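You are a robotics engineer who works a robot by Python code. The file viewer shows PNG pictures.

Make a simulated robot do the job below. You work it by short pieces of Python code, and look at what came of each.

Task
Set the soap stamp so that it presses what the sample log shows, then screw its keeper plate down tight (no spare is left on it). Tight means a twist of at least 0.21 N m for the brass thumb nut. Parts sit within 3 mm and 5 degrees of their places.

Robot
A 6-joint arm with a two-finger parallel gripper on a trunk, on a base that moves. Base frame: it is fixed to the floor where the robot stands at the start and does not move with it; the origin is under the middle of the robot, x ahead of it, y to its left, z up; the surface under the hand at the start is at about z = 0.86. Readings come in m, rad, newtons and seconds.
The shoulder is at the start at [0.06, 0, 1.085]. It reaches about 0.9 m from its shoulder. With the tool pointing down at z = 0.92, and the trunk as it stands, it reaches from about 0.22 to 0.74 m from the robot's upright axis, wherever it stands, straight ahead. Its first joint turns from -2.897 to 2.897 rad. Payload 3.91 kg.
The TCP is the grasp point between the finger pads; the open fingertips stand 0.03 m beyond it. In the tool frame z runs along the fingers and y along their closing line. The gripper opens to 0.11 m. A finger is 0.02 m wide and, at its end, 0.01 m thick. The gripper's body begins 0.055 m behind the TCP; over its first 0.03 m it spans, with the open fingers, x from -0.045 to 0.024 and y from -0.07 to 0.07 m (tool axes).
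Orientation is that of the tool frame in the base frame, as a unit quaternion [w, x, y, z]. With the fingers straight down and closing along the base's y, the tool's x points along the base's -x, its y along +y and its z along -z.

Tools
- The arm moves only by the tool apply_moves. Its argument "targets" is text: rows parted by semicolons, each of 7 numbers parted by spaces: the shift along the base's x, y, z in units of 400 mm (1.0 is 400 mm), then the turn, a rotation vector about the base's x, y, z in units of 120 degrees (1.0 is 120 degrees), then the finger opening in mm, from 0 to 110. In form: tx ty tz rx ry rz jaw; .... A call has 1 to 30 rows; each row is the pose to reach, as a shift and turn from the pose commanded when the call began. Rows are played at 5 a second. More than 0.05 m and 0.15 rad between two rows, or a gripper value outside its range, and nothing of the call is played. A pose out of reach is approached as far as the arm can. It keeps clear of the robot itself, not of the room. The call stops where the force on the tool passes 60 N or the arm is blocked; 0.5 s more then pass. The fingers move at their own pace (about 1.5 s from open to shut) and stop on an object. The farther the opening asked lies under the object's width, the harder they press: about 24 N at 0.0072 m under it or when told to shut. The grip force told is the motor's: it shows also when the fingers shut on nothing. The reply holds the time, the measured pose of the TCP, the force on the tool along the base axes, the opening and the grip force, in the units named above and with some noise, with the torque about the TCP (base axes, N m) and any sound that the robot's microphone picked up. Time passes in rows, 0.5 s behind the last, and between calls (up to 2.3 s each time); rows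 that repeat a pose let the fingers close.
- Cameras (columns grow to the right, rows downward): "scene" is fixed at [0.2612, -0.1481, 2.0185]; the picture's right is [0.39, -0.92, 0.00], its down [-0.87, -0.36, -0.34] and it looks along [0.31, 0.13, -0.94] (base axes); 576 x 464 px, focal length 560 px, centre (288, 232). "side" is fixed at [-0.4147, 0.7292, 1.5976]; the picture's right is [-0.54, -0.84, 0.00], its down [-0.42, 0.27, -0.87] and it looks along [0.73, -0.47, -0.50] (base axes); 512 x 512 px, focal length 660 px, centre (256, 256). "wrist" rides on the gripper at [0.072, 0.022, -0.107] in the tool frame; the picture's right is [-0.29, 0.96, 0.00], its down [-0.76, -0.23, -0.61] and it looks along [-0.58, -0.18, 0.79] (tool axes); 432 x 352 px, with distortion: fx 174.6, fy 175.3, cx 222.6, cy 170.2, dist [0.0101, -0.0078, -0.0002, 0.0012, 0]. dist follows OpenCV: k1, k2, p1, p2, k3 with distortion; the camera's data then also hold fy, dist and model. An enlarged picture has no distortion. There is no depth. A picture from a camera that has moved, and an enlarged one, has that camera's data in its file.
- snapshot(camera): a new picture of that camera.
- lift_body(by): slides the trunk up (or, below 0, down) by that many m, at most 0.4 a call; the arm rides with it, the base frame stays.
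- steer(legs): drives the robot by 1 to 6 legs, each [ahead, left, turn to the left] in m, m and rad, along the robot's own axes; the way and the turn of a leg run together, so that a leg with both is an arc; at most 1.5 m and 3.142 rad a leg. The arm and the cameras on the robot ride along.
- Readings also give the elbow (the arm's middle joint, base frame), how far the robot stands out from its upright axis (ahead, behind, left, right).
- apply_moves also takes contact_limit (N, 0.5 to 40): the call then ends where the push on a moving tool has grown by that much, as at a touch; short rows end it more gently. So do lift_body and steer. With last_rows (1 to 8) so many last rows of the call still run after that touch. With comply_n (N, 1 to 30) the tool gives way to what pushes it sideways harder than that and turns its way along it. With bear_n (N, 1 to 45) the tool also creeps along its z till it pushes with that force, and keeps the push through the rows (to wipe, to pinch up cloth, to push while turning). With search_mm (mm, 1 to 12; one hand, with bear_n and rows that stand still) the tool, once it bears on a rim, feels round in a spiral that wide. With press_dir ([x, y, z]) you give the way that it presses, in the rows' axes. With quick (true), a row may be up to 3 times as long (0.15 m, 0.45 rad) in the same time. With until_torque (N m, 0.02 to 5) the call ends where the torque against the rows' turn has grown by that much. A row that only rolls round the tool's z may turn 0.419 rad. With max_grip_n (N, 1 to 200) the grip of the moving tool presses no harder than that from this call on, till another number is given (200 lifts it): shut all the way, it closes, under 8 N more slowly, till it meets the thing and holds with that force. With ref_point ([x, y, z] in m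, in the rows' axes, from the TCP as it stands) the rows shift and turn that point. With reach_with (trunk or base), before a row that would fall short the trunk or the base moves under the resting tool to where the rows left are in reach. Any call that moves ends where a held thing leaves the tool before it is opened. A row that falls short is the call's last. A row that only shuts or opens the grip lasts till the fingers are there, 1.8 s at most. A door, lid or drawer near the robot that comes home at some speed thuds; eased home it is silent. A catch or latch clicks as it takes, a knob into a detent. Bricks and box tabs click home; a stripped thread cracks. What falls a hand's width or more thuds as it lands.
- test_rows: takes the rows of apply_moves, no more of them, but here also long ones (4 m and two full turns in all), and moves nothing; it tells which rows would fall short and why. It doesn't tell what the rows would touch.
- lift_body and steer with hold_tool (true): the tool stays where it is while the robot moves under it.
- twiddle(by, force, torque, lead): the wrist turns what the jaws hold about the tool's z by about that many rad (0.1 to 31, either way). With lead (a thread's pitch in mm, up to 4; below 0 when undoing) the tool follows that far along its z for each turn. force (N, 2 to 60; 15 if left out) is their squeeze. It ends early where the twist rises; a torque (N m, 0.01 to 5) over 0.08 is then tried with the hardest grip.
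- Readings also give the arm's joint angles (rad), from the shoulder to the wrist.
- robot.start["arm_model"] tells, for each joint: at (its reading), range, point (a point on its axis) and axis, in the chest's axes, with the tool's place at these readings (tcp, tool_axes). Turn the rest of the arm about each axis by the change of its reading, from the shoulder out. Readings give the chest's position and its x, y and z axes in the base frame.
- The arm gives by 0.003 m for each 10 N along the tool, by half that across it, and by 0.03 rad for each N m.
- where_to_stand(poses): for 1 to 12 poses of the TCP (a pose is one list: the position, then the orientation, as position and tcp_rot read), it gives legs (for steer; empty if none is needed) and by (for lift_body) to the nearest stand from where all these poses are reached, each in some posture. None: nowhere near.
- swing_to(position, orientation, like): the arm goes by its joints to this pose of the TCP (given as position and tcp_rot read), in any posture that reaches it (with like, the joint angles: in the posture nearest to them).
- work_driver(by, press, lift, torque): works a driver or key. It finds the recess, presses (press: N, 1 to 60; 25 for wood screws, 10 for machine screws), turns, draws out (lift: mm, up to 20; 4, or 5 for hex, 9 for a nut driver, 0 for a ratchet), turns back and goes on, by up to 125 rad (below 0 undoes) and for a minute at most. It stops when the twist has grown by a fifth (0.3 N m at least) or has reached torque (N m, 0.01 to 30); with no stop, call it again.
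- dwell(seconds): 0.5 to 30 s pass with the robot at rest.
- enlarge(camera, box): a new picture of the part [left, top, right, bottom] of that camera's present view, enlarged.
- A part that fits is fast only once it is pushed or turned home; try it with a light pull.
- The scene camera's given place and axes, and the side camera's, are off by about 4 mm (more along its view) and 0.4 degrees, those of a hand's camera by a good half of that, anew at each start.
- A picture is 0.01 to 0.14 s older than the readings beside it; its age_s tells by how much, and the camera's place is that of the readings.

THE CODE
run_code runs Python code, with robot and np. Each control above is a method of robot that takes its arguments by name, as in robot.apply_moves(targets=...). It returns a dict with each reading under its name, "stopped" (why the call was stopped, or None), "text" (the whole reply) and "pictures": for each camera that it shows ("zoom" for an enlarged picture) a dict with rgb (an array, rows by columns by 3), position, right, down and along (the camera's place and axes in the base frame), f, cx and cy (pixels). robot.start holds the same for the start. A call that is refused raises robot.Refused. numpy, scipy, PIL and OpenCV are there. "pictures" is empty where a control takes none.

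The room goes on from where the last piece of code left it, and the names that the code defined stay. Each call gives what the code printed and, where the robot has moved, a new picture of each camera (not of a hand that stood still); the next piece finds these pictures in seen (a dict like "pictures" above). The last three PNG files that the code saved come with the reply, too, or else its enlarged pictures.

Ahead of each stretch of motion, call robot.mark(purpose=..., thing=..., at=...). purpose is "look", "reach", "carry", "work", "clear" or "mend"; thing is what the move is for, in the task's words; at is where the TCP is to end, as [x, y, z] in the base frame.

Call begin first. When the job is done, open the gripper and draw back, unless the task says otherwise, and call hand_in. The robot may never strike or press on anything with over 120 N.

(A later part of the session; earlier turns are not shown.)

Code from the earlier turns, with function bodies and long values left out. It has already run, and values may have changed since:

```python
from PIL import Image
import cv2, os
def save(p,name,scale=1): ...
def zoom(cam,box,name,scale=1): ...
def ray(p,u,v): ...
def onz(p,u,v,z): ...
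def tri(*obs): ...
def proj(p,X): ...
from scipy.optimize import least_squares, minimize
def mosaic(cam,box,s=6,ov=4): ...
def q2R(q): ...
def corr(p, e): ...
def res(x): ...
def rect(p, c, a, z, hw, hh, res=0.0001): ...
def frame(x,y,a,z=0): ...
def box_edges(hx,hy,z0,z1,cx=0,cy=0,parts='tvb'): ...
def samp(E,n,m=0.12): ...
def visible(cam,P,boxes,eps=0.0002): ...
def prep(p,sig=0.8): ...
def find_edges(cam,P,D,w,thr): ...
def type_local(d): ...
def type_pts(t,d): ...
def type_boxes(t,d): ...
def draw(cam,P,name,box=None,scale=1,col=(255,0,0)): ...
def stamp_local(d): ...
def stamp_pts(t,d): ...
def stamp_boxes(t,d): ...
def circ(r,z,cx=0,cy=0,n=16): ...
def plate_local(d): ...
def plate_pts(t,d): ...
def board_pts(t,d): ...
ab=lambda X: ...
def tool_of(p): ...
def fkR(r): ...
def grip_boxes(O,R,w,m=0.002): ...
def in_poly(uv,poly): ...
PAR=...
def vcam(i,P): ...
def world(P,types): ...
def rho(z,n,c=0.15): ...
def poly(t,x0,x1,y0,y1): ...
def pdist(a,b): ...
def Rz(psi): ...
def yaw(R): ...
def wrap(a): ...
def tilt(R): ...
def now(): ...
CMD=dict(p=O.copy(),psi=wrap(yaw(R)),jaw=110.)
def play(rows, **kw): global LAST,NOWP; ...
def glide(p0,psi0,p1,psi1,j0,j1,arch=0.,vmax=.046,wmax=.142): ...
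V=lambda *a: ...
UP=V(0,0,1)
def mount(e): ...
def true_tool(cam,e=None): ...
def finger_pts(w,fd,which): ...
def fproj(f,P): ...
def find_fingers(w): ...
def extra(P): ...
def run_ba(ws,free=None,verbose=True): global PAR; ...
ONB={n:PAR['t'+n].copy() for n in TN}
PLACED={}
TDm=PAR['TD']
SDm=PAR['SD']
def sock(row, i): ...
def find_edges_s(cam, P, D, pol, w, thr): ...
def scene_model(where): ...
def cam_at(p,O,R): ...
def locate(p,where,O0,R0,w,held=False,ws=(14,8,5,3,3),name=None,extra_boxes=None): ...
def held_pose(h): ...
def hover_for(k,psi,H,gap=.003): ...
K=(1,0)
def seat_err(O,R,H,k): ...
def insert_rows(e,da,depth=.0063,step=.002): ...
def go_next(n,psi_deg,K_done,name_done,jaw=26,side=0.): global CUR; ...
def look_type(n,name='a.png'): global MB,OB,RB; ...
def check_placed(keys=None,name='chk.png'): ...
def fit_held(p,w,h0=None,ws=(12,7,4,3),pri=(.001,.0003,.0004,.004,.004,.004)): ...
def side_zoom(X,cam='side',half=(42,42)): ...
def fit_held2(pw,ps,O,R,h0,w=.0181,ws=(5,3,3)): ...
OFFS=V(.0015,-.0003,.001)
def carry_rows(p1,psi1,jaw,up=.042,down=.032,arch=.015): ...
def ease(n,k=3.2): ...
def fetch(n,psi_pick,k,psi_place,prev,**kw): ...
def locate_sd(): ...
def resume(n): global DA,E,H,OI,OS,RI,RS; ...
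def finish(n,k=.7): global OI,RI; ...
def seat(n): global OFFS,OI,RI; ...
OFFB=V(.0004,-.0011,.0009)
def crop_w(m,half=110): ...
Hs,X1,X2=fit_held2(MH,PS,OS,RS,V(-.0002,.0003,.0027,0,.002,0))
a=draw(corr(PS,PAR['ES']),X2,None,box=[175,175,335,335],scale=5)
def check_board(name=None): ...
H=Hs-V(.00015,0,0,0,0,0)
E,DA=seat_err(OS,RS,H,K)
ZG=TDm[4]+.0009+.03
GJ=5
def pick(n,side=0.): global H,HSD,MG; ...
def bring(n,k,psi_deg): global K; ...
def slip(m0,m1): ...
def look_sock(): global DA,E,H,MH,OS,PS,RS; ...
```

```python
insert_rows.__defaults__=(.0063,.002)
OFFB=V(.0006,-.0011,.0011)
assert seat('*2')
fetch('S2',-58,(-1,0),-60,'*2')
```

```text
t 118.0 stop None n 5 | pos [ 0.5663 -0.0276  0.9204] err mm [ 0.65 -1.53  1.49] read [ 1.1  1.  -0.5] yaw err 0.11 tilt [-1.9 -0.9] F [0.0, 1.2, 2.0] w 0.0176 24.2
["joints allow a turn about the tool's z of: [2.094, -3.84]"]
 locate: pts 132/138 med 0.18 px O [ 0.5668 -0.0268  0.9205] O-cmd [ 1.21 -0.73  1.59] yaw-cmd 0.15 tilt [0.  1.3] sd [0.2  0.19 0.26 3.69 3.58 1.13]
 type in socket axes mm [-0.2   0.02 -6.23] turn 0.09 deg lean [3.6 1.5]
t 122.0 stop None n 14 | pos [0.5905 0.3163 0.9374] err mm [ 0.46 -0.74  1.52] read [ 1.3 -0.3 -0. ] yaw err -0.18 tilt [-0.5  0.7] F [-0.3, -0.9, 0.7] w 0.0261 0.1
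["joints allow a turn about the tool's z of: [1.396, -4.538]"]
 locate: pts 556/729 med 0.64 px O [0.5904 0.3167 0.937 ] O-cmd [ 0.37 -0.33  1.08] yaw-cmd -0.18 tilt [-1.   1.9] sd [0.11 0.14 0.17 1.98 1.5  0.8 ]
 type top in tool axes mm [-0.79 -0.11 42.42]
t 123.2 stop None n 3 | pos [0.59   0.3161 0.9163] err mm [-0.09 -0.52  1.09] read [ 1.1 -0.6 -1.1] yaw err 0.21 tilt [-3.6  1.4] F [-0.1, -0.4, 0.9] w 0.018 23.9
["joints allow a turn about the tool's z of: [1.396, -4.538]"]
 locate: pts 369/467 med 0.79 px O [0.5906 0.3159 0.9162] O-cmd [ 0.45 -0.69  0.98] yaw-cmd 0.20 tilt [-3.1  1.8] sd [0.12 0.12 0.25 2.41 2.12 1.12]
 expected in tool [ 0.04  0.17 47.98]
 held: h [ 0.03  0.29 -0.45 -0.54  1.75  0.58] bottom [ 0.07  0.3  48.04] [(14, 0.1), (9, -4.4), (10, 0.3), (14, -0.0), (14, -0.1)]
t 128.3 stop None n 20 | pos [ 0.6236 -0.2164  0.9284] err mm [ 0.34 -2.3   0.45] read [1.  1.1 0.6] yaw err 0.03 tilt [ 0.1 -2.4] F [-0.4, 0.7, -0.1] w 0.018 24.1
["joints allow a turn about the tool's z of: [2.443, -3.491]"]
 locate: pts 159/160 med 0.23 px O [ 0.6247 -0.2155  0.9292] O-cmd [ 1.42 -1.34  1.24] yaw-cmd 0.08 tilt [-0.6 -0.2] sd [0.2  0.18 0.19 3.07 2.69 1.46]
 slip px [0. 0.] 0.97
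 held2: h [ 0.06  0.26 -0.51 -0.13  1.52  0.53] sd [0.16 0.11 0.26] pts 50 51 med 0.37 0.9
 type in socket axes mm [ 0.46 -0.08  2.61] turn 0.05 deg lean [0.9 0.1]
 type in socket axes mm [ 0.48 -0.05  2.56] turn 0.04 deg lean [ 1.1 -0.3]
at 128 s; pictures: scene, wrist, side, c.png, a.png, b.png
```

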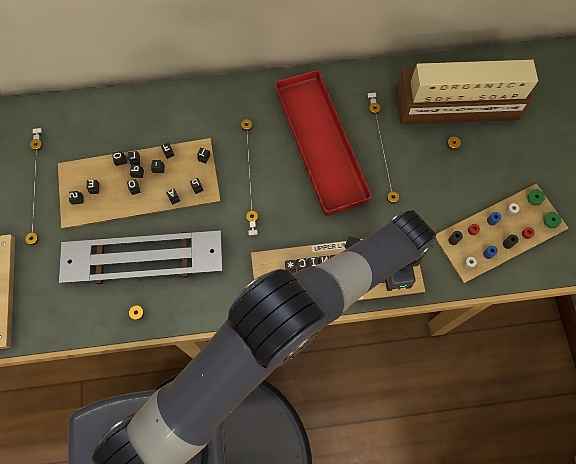

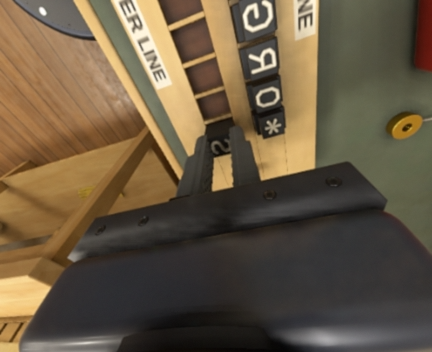

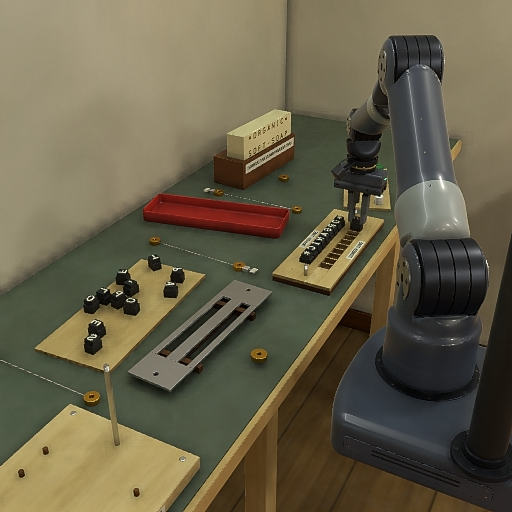

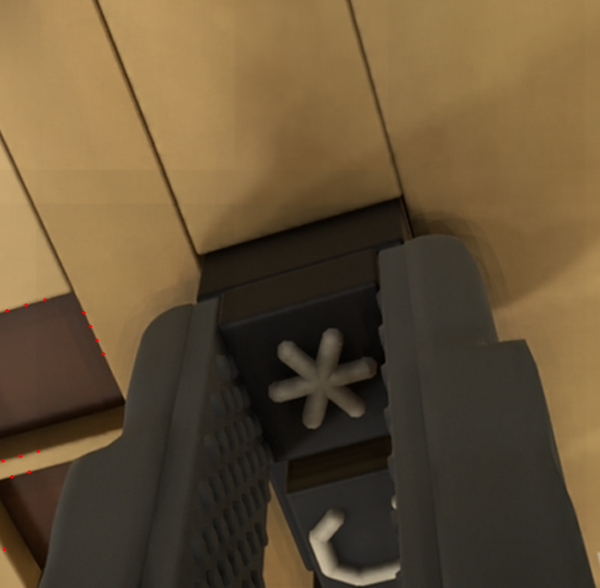

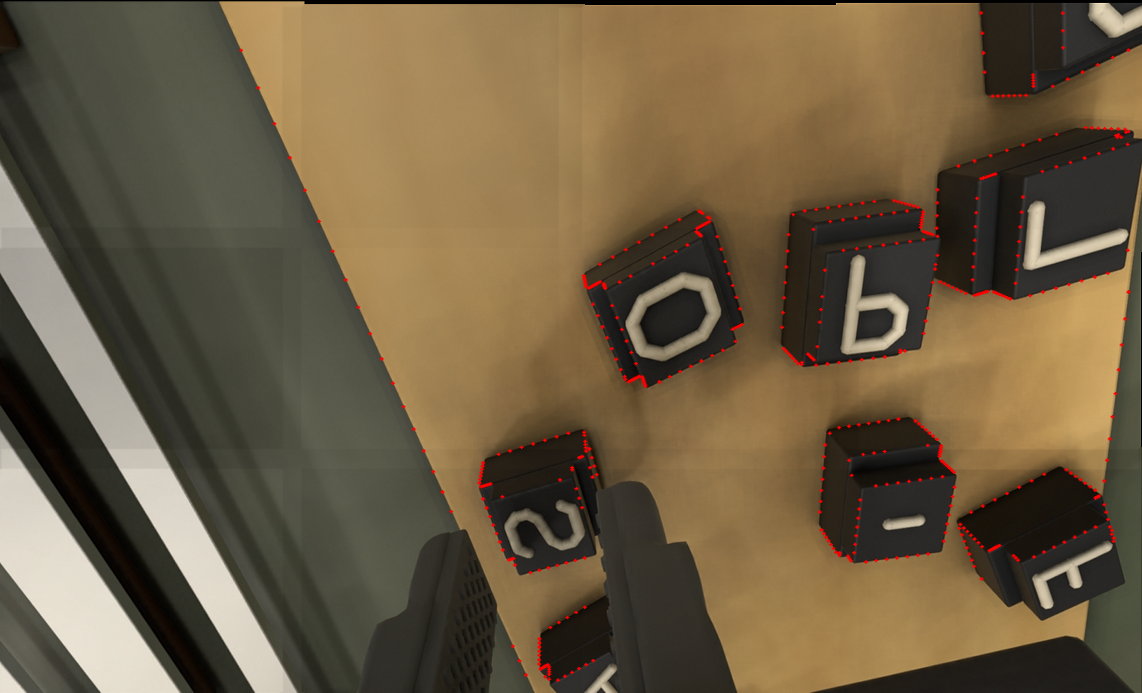

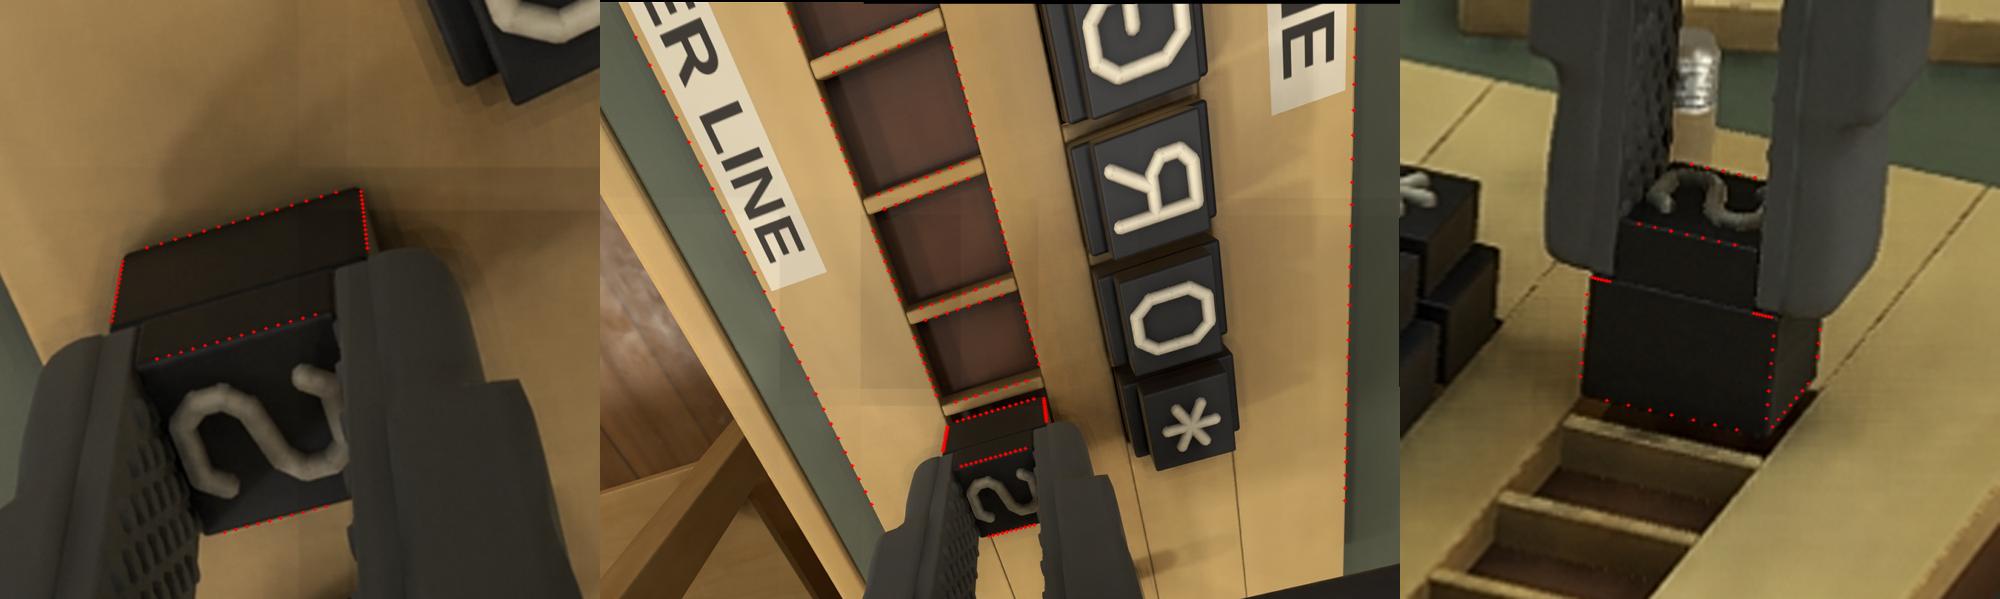

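```python
assert seat('S2')
fetch('O3',-49,(-1,1),-60,'S2',jaw=24.5,side=-.0004)
```

```text
t 129.6 stop None n 5 | pos [ 0.6236 -0.2151  0.9211] err mm [ 0.49 -1.23  2.07] read [ 0.9 -0.2 -0.2] yaw err 0.06 tilt [ 0.5 -2. ] F [0.8, -0.5, 1.9] w 0.018 23.9
["joints allow a turn about the tool's z of: [2.443, -3.491]"]
 locate: pts 158/158 med 0.23 px O [ 0.6247 -0.215   0.9206] O-cmd [ 1.51 -1.17  1.54] yaw-cmd 0.09 tilt [-0.3  0. ] sd [0.17 0.15 0.18 2.96 2.58 1.45]
 type in socket axes mm [ 0.09  0.16 -6.09] turn 0.03 deg lean [ 1.5 -0.3]
t 134.8 stop None n 19 | pos [0.6025 0.3641 0.9383] err mm [ 0.32 -0.76  2.43] read [ 0.9  0.5 -0.2] yaw err -0.13 tilt [-0.8 -2.4] F [-0.2, 0.0, -0.6] w 0.0244 0.1
["joints allow a turn about the tool's z of: [1.571, -4.363]"]
 locate: pts 369/513 med 0.49 px O [0.6028 0.3639 0.9379] O-cmd [ 0.63 -0.93  1.96] yaw-cmd -0.03 tilt [-3.2 -3.2] sd [0.15 0.14 0.12 2.25 1.99 0.94]
 type top in tool axes mm [ 0.09  0.26 43.3 ]
t 136.1 stop None n 3 | pos [0.6016 0.365  0.9173] err mm [-0.59  0.22  2.4 ] read [ 2.  -0.9 -1.4] yaw err -0.03 tilt [-2.3 -1. ] F [0.7, 0.3, -0.2] w 0.0182 23.9
["joints allow a turn about the tool's z of: [1.571, -4.363]"]
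 locate: pts 296/404 med 0.51 px O [0.6026 0.3639 0.9165] O-cmd [ 0.45 -0.89  1.58] yaw-cmd -0.03 tilt [-4.7 -1.1] sd [0.12 0.08 0.11 2.16 1.95 0.86]
 expected in tool [-0.    0.55 48.23]
 held: h [-0.29  0.25 -0.56 -0.26  1.38  1.08] bottom [-0.26  0.25 47.93] [(14, -0.1), (13, -0.8), (10, 0.6), (14, -0.1), (14, 0.3)]
t 141.5 stop None n 21 | pos [ 0.6111 -0.1958  0.9284] err mm [ 0.09 -2.9   0.55] read [0.4 1.2 0.1] yaw err -0.05 tilt [-0.9  2.4] F [-0.1, 1.0, -0.4] w 0.0179 23.4
["joints allow a turn about the tool's z of: [2.443, -3.491]"]
 locate: pts 160/162 med 0.19 px O [ 0.6119 -0.1945  0.9293] O-cmd [ 0.89 -1.6   1.42] yaw-cmd -0.06 tilt [-0.9  2.2] sd [0.2  0.18 0.2  3.05 2.7  1.48]
 slip px [0. 0.] 0.98
 held2: h [-0.4   0.17 -0.18 -0.21  0.37  0.42] sd [0.17 0.12 0.31] pts 48 28 med 0.2 0.77
 type in socket axes mm [ 0.31 -0.85  2.34] turn -0.09 deg lean [0.6 2.2]
 type in socket axes mm [ 0.2  -0.78  2.67] turn -0.12 deg lean [1.5 2.1]
at 141 s; pictures: scene, wrist, side, c.png, a.png, b.png
```

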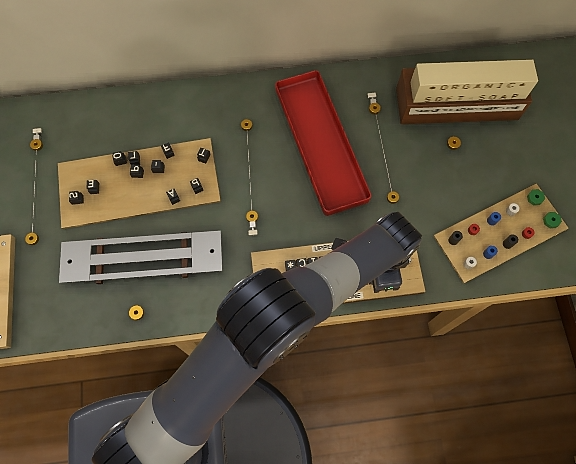

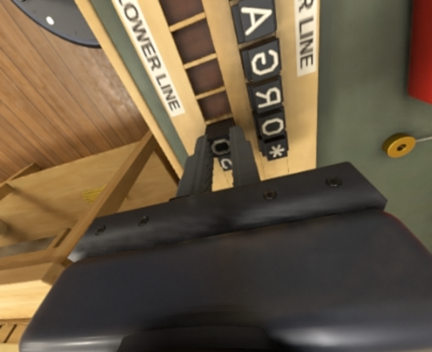

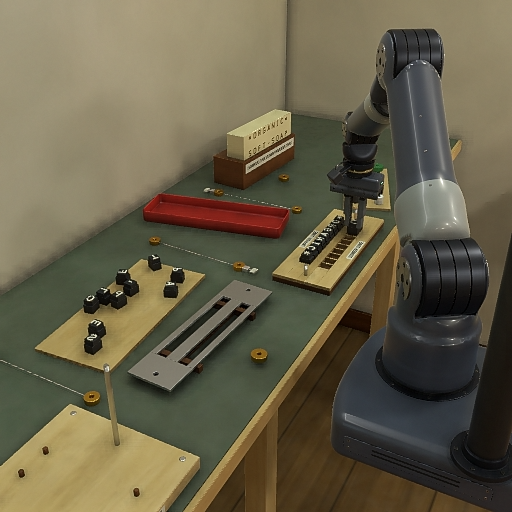

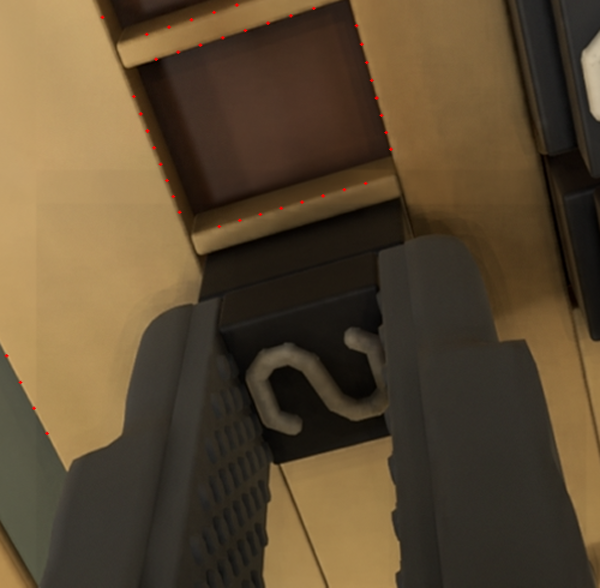

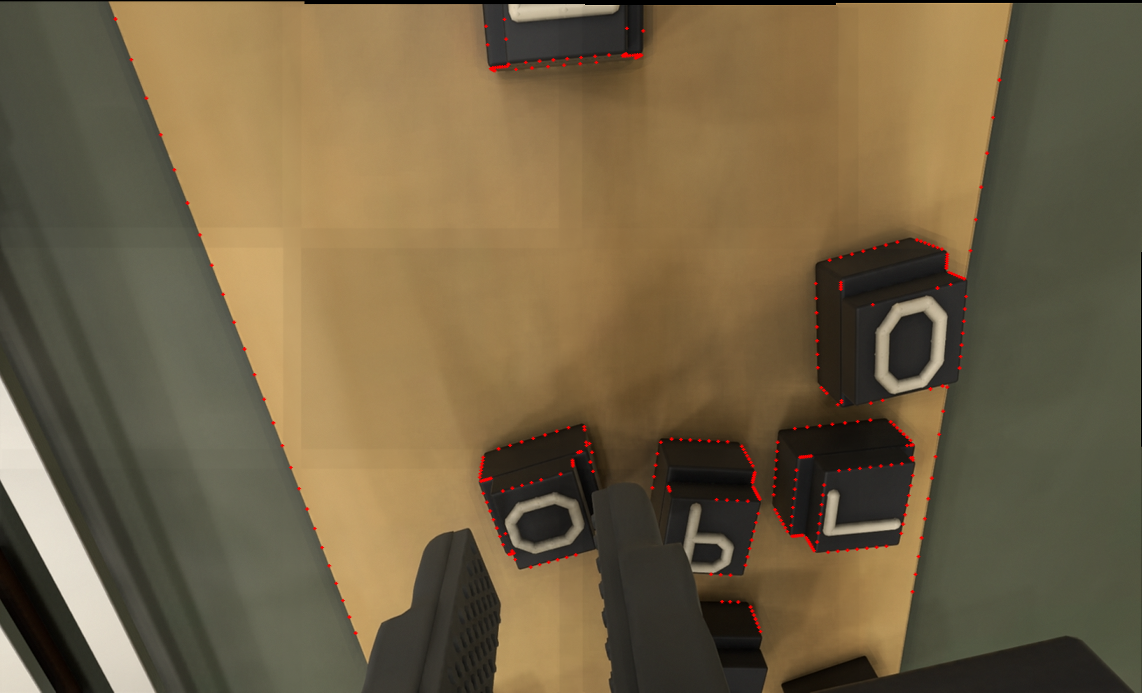

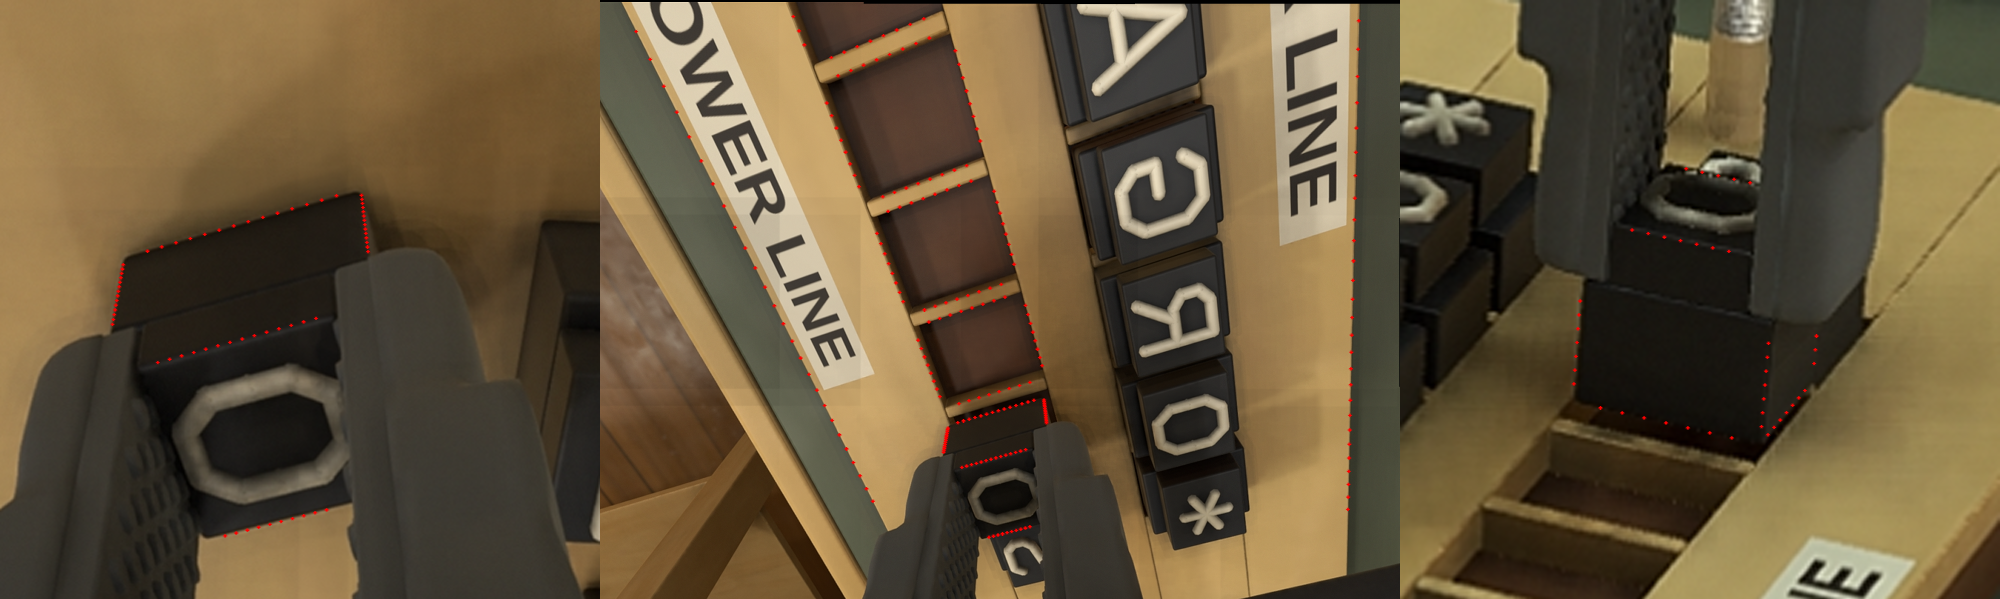

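```python
assert seat('O3')
go_next('F',-40,K,'O3')
PLP={}
def measure_placed(name='chk.png',verbose=True):
    mc=prep(mosaic('scene',[278,238,400,305]));cam=corr(mc,PAR['EC']);d=TDm+V(0,0,0,1,1,1)*(SDm[2]-.006-TDm[3])
    for k in PLACED:
        x=sock(*k);x0=x.copy()
        for w in(4,3,2):
            boxes=sum([type_boxes(PLP.get(j,sock(*j)),d) for j in PLACED if j!=k],[])+type_boxes(x,d)
            P,D=type_pts(x,d);q,nn,ok,b=find_edges(cam,P,D,w,12)
            lum=np.max([cv2.remap(cam['g'][...,2],(q[:,:1]+j*nn[:,:1]).astype(np.float32),(q[:,1:]+j*nn[:,1:]).astype(np.float32),cv2.INTER_LINEAR)[:,0] for j in(-3,3)],0)
            ok&=visible(cam,P,boxes)&(P[:,2]>SDm[2]+.003)&(lum<125)
            x=least_squares(lambda x:np.r_[((proj(cam,type_pts(x,d)[0])-q)*nn).sum(1)[ok],(x-x0)/V(.002,.002,.05)],x,x_scale=[1e-3,1e-3,.05],loss='soft_l1',f_scale=.4).x
        PLP[k]=x;O,A=frame(*x0);e=A.T@V(x[0]-x0[0],x[1]-x0[1],0)
        if verbose:print(PLACED[k],np.round(e[:2]*1000,1),'%.1f'%np.degrees(x[2]-x0[2]),end='; ')
    print()
    if name:draw(cam,np.vstack([type_pts(PLP[k],d)[0][-56:-28] for k in PLP])[:1],name,box=[0,0,732,402],scale=2)
measure_placed()
DPL=TDm+V(0,0,0,1,1,1)*(SDm[2]-.006-TDm[3])
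_sm=scene_model
def scene_model(where):
    (P,D,pol,ist),boxes=_sm(where)
    if where=='board':return (P,D,pol,ist),boxes
    O,A=frame(*PAR['ST']);boxes=[(O,A,(s*.15-.006,-.006,.87),(s*.15+.006,.006,.905)) for s in(-1,1)]
    for k in PLACED:
        if k in PLP:
            p,d=type_pts(PLP[k],DPL);m=p[:,2]>SDm[2]+.008;P=np.vstack([P,p[m]]);D=np.vstack([D,d[m]]);pol=np.r_[pol,np.zeros(m.sum())];ist=np.r_[ist,np.ones(m.sum())]
            boxes+=type_boxes(PLP[k],DPL)
        else:boxes+=type_boxes(sock(*k),DPL+V(.003,.003,.003,0,.001,.002))
    return (P,D,pol,ist),boxes
```

```text
t 142.8 stop None n 5 | pos [ 0.6117 -0.1934  0.9214] err mm [ 0.36 -0.8   2.5 ] read [ 0.7  1.  -0.6] yaw err -0.23 tilt [-1.7  3.2] F [1.1, -1.8, -0.2] w 0.0179 24.1
["joints allow a turn about the tool's z of: [2.443, -3.491]"]
 locate: pts 149/151 med 0.27 px O [ 0.6126 -0.1932  0.9207] O-cmd [ 1.25 -0.6   1.79] yaw-cmd -0.14 tilt [-1.2  2.1] sd [0.18 0.15 0.2  3.09 2.64 1.55]
 type in socket axes mm [-0.56  0.45 -5.97] turn -0.11 deg lean [1.2 2.2]
t 148.0 stop None n 19 | pos [0.7144 0.3339 0.936 ] err mm [ 2.19 -2.92  0.07] read [-1.3  0.9  0.2] yaw err -0.33 tilt [-3.9 -0.6] F [0.3, -0.8, -0.1] w 0.026 0.0
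["joints allow a turn about the tool's z of: [1.745, -4.189]"]
 locate: pts 418/583 med 0.72 px O [0.7135 0.3352 0.9365] O-cmd [ 1.32 -1.68  0.61] yaw-cmd -0.21 tilt [-6.9 -0.2] sd [0.15 0.12 0.21 1.99 2.61 0.78]
 type top in tool axes mm [ 1.12  0.18 41.94]
*1 [0.  0.3] 0.9; O1 [-0.5 -0.5] 1.1; R [-0.5 -0.5] 0.9; G [0.2 0.3] 1.3; A1 [ 0.  -0.4] 0.6; N [-0.1 -0.4] 0.5; I [-0.2 -0.4] 0.7; C [-0.5  0. ] -3.1; *2 [-0.3 -0.4] -1.0; S2 [-0.2  0.5] 0.4; O3 [-0.4  0.5] 0.3;
at 148 s; pictures: scene, wrist, side, c.png, a.png, chk.png
```

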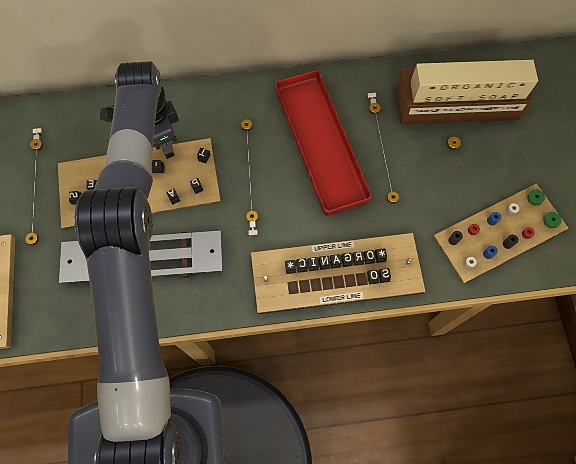

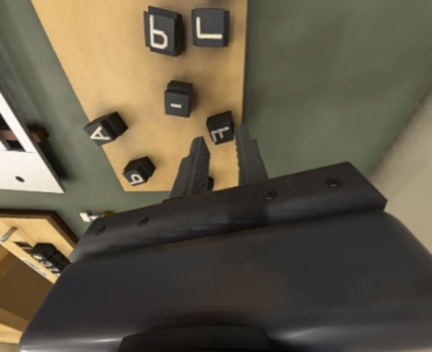

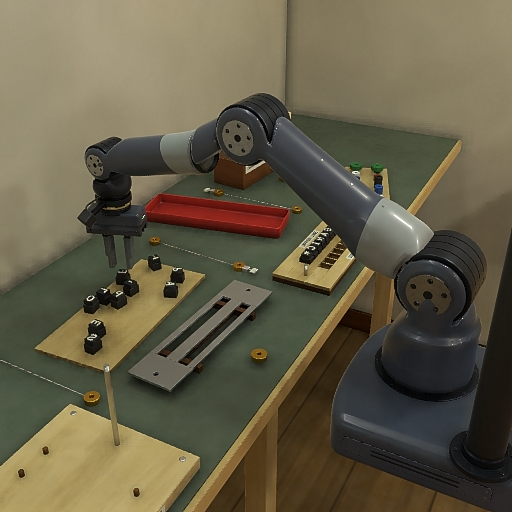

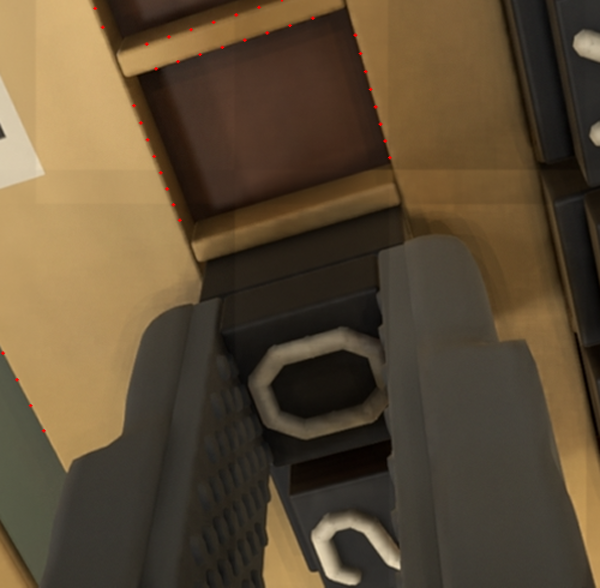

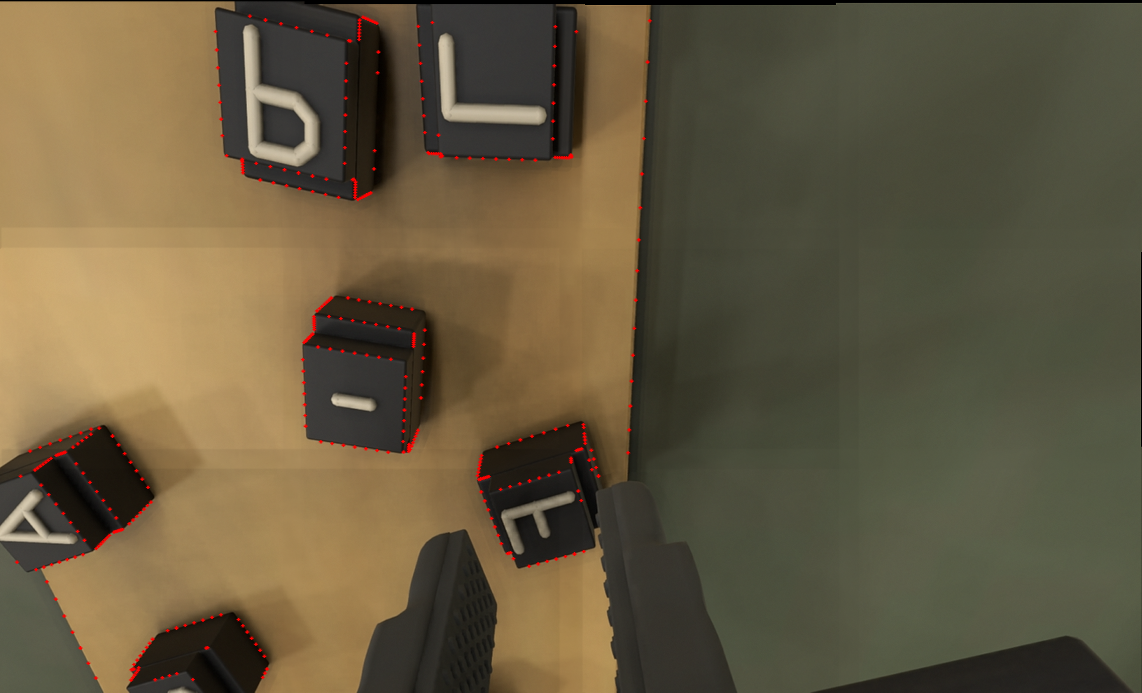

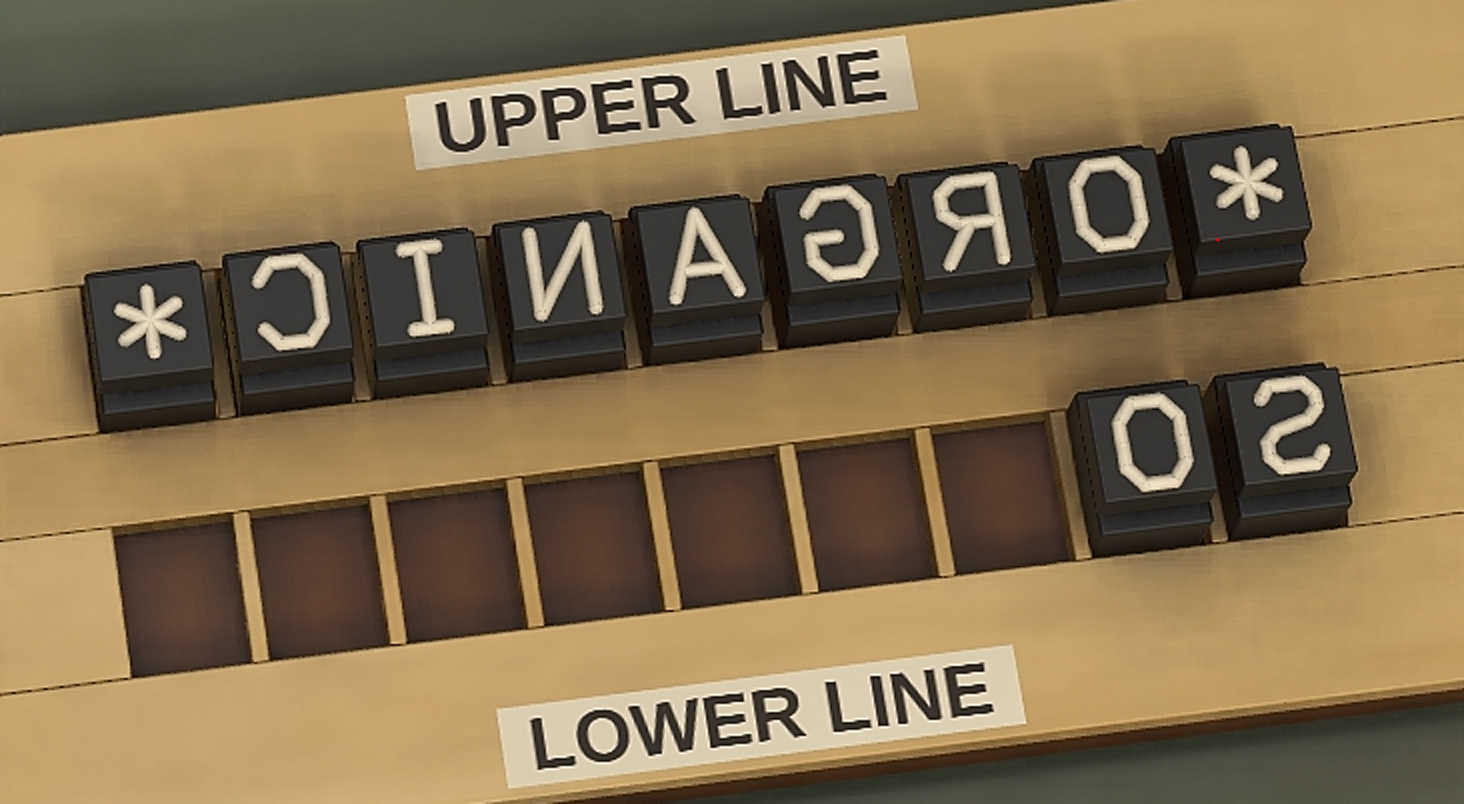

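```python
a=pick('F');b=bring('F',(-1,2),120);Image.fromarray(np.hstack([a[:599],b])).save('b.png')
def fetch(n,psi_pick,k,psi_place,prev,**kw):
    go_next(n,psi_pick,K,prev,**kw);measure_placed(None,False)
    a=pick(n,kw.get('side',0.));b=bring(n,k,psi_place);Image.fromarray(np.hstack([a[:599],b])).save('b.png')
```

```text
t 149.3 stop None n 3 | pos [0.7121 0.3363 0.9158] err mm [ 0.25 -0.81  0.32] read [0.8 0.2 0.8] yaw err 0.13 tilt [2.5 4.5] F [0.7, 0.3, 0.9] w 0.0182 24.2
["joints allow a turn about the tool's z of: [1.745, -4.189]"]
 locate: pts 301/398 med 0.67 px O [0.7127 0.3365 0.9163] O-cmd [ 0.85 -0.66  0.84] yaw-cmd 0.18 tilt [-1.2  2.1] sd [0.1  0.09 0.24 2.09 2.79 0.88]
 expected in tool [-0.59 -0.37 48.03]
 held: h [-0.84  0.23 -0.58 -0.35  2.14  0.05] bottom [-0.8   0.24 47.91] [(14, 0.1), (14, -2.9), (10, 1.2), (13, 0.0), (13, -0.0)]
t 156.2 stop None n 29 | pos [ 0.5993 -0.1731  0.9284] err mm [-0.73 -0.34  0.38] read [ 1.3 -0.2  1.8] yaw err -0.34 tilt [-0.6  4.2] F [-0.1, -0.5, -0.6] w 0.0182 24.4
["joints allow a turn about the tool's z of: [5.411, -0.349]"]
 locate: pts 363/463 med 0.61 px O [ 0.6012 -0.1733  0.929 ] O-cmd [ 1.17 -0.47  0.96] yaw-cmd -0.21 tilt [-1.3  3.8] sd [0.12 0.12 0.17 2.65 2.62 1.21]
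 slip px [1. 1.] 0.94
 held2: h [-0.63  0.58 -0.78 -0.32 -1.38  2.14] sd [0.15 0.13 0.21] pts 30 69 med 0.57 1.11
 type in socket axes mm [-0.45 -0.33  2.65] turn -0.33 deg lean [2.1 4.3]
 type in socket axes mm [-0.57 -0.04  2.48] turn -0.23 deg lean [-0.8  4.3]
at 156 s; pictures: scene, wrist, side, b.png
```

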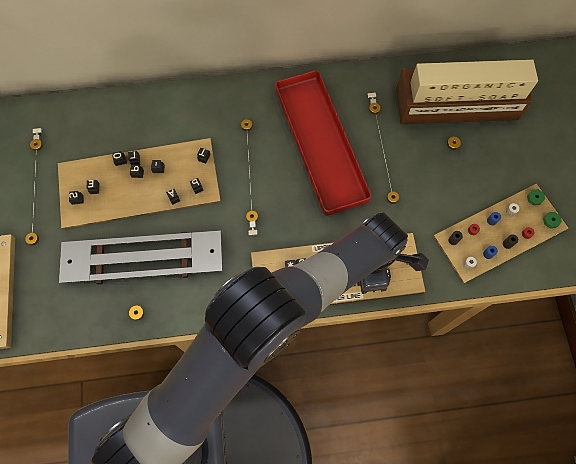

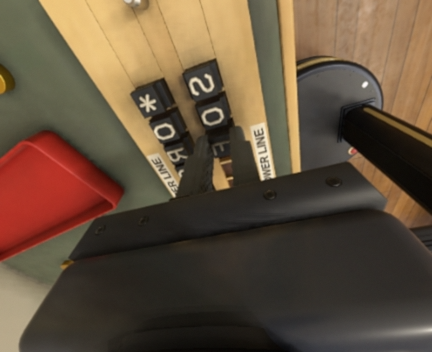

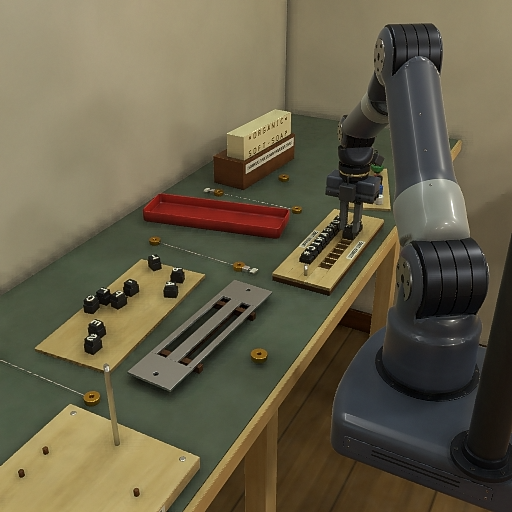

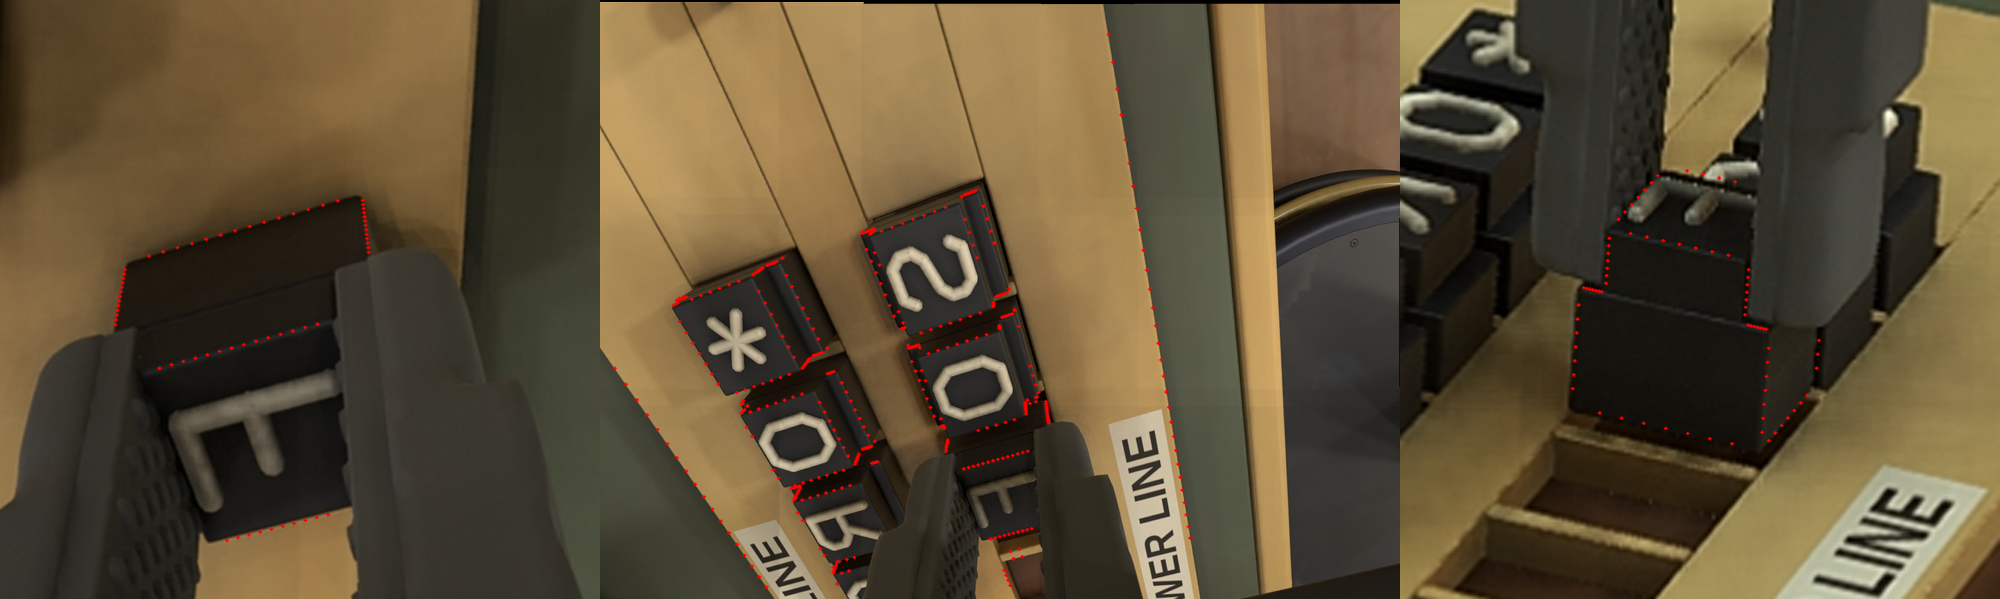

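```python
assert seat('F')
fetch('T',91,(-1,3),-60,'F')
```

```text
t 157.5 stop None n 5 | pos [ 0.6003 -0.1728  0.9215] err mm [0.02 0.18 2.32] read [ 1.4 -1.1 -1. ] yaw err -0.04 tilt [ 0.2 -1.6] F [0.1, -1.1, -0.7] w 0.0182 23.3
["joints allow a turn about the tool's z of: [5.411, -0.349]"]
 locate: pts 355/454 med 0.58 px O [ 0.6014 -0.1733  0.9211] O-cmd [ 1.09 -0.34  1.9 ] yaw-cmd 0.06 tilt [ 0.  -1.1] sd [0.1  0.1  0.16 2.66 2.48 1.19]
 type in socket axes mm [-0.38  0.34 -5.46] turn 0.20 deg lean [-2.1 -0.6]
t 162.2 stop None n 17 | pos [0.7331 0.2553 0.9359] err mm [ 0.43 -0.75  0.04] read [ 0.3  0.7 -0.1] yaw err -0.08 tilt [-4.  -1.5] F [-0.1, -0.8, 0.1] w 0.0259 0.1
["joints allow a turn about the tool's z of: [4.189, -1.745]"]
 locate: pts 308/370 med 0.67 px O [0.7333 0.2559 0.9359] O-cmd [ 0.64 -0.12  0.  ] yaw-cmd -0.02 tilt [-2.2 -0.2] sd [0.15 0.19 0.23 2.78 2.21 1.15]
 type top in tool axes mm [ 0.89  0.06 41.34]

t 163.5 stop None n 3 | pos [0.7323 0.2544 0.9165] err mm [-0.35 -1.15  0.87] read [ 1.8  1.2 -0.4] yaw err -0.05 tilt [-4.1 -2. ] F [0.2, 0.2, -0.3] w 0.0179 23.8
["joints allow a turn about the tool's z of: [4.189, -1.745]"]
 locate: pts 217/233 med 0.64 px O [0.7335 0.2554 0.9161] O-cmd [ 0.86 -0.13  0.39] yaw-cmd -0.02 tilt [-3.3  1.5] sd [0.11 0.15 0.39 2.92 2.87 1.25]
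 expected in tool [ 0.32  0.17 47.82]
 held: h [ 0.2   0.28 -0.51 -0.69 -0.44  0.16] bottom [ 0.19  0.29 47.99] [(14, -0.2), (14, -0.1), (11, 0.6), (14, 0.0), (14, -0.2)]
t 170.1 stop None n 27 | pos [ 0.586  -0.1527  0.9295] err mm [-1.36 -0.8   1.34] read [2.5 1.9 0.1] yaw err -0.18 tilt [-0.7  3.8] F [-0.1, 0.2, 0.1] w 0.0179 24.1
["joints allow a turn about the tool's z of: [2.269, -3.491]"]
 locate: pts 504/606 med 0.65 px O [ 0.5885 -0.1519  0.9298] O-cmd [ 1.17 -0.06  1.67] yaw-cmd -0.12 tilt [-3.9  3.2] sd [0.12 0.11 0.13 2.25 1.95 0.96]
 slip px [-11.   3.] 0.98
 held2: h [ 0.12  0.21 -0.39  0.    1.71  0.54] sd [0.19 0.12 0.35] pts 50 49 med 0.42 1.18
 type in socket axes mm [-0.66  0.07  3.08] turn -0.15 deg lean [-0.1  4.7]
 type in socket axes mm [-0.66  0.08  3.09] turn -0.15 deg lean [-0.3  4.7]
at 170 s; pictures: scene, wrist, side, c.png, a.png, b.png
```

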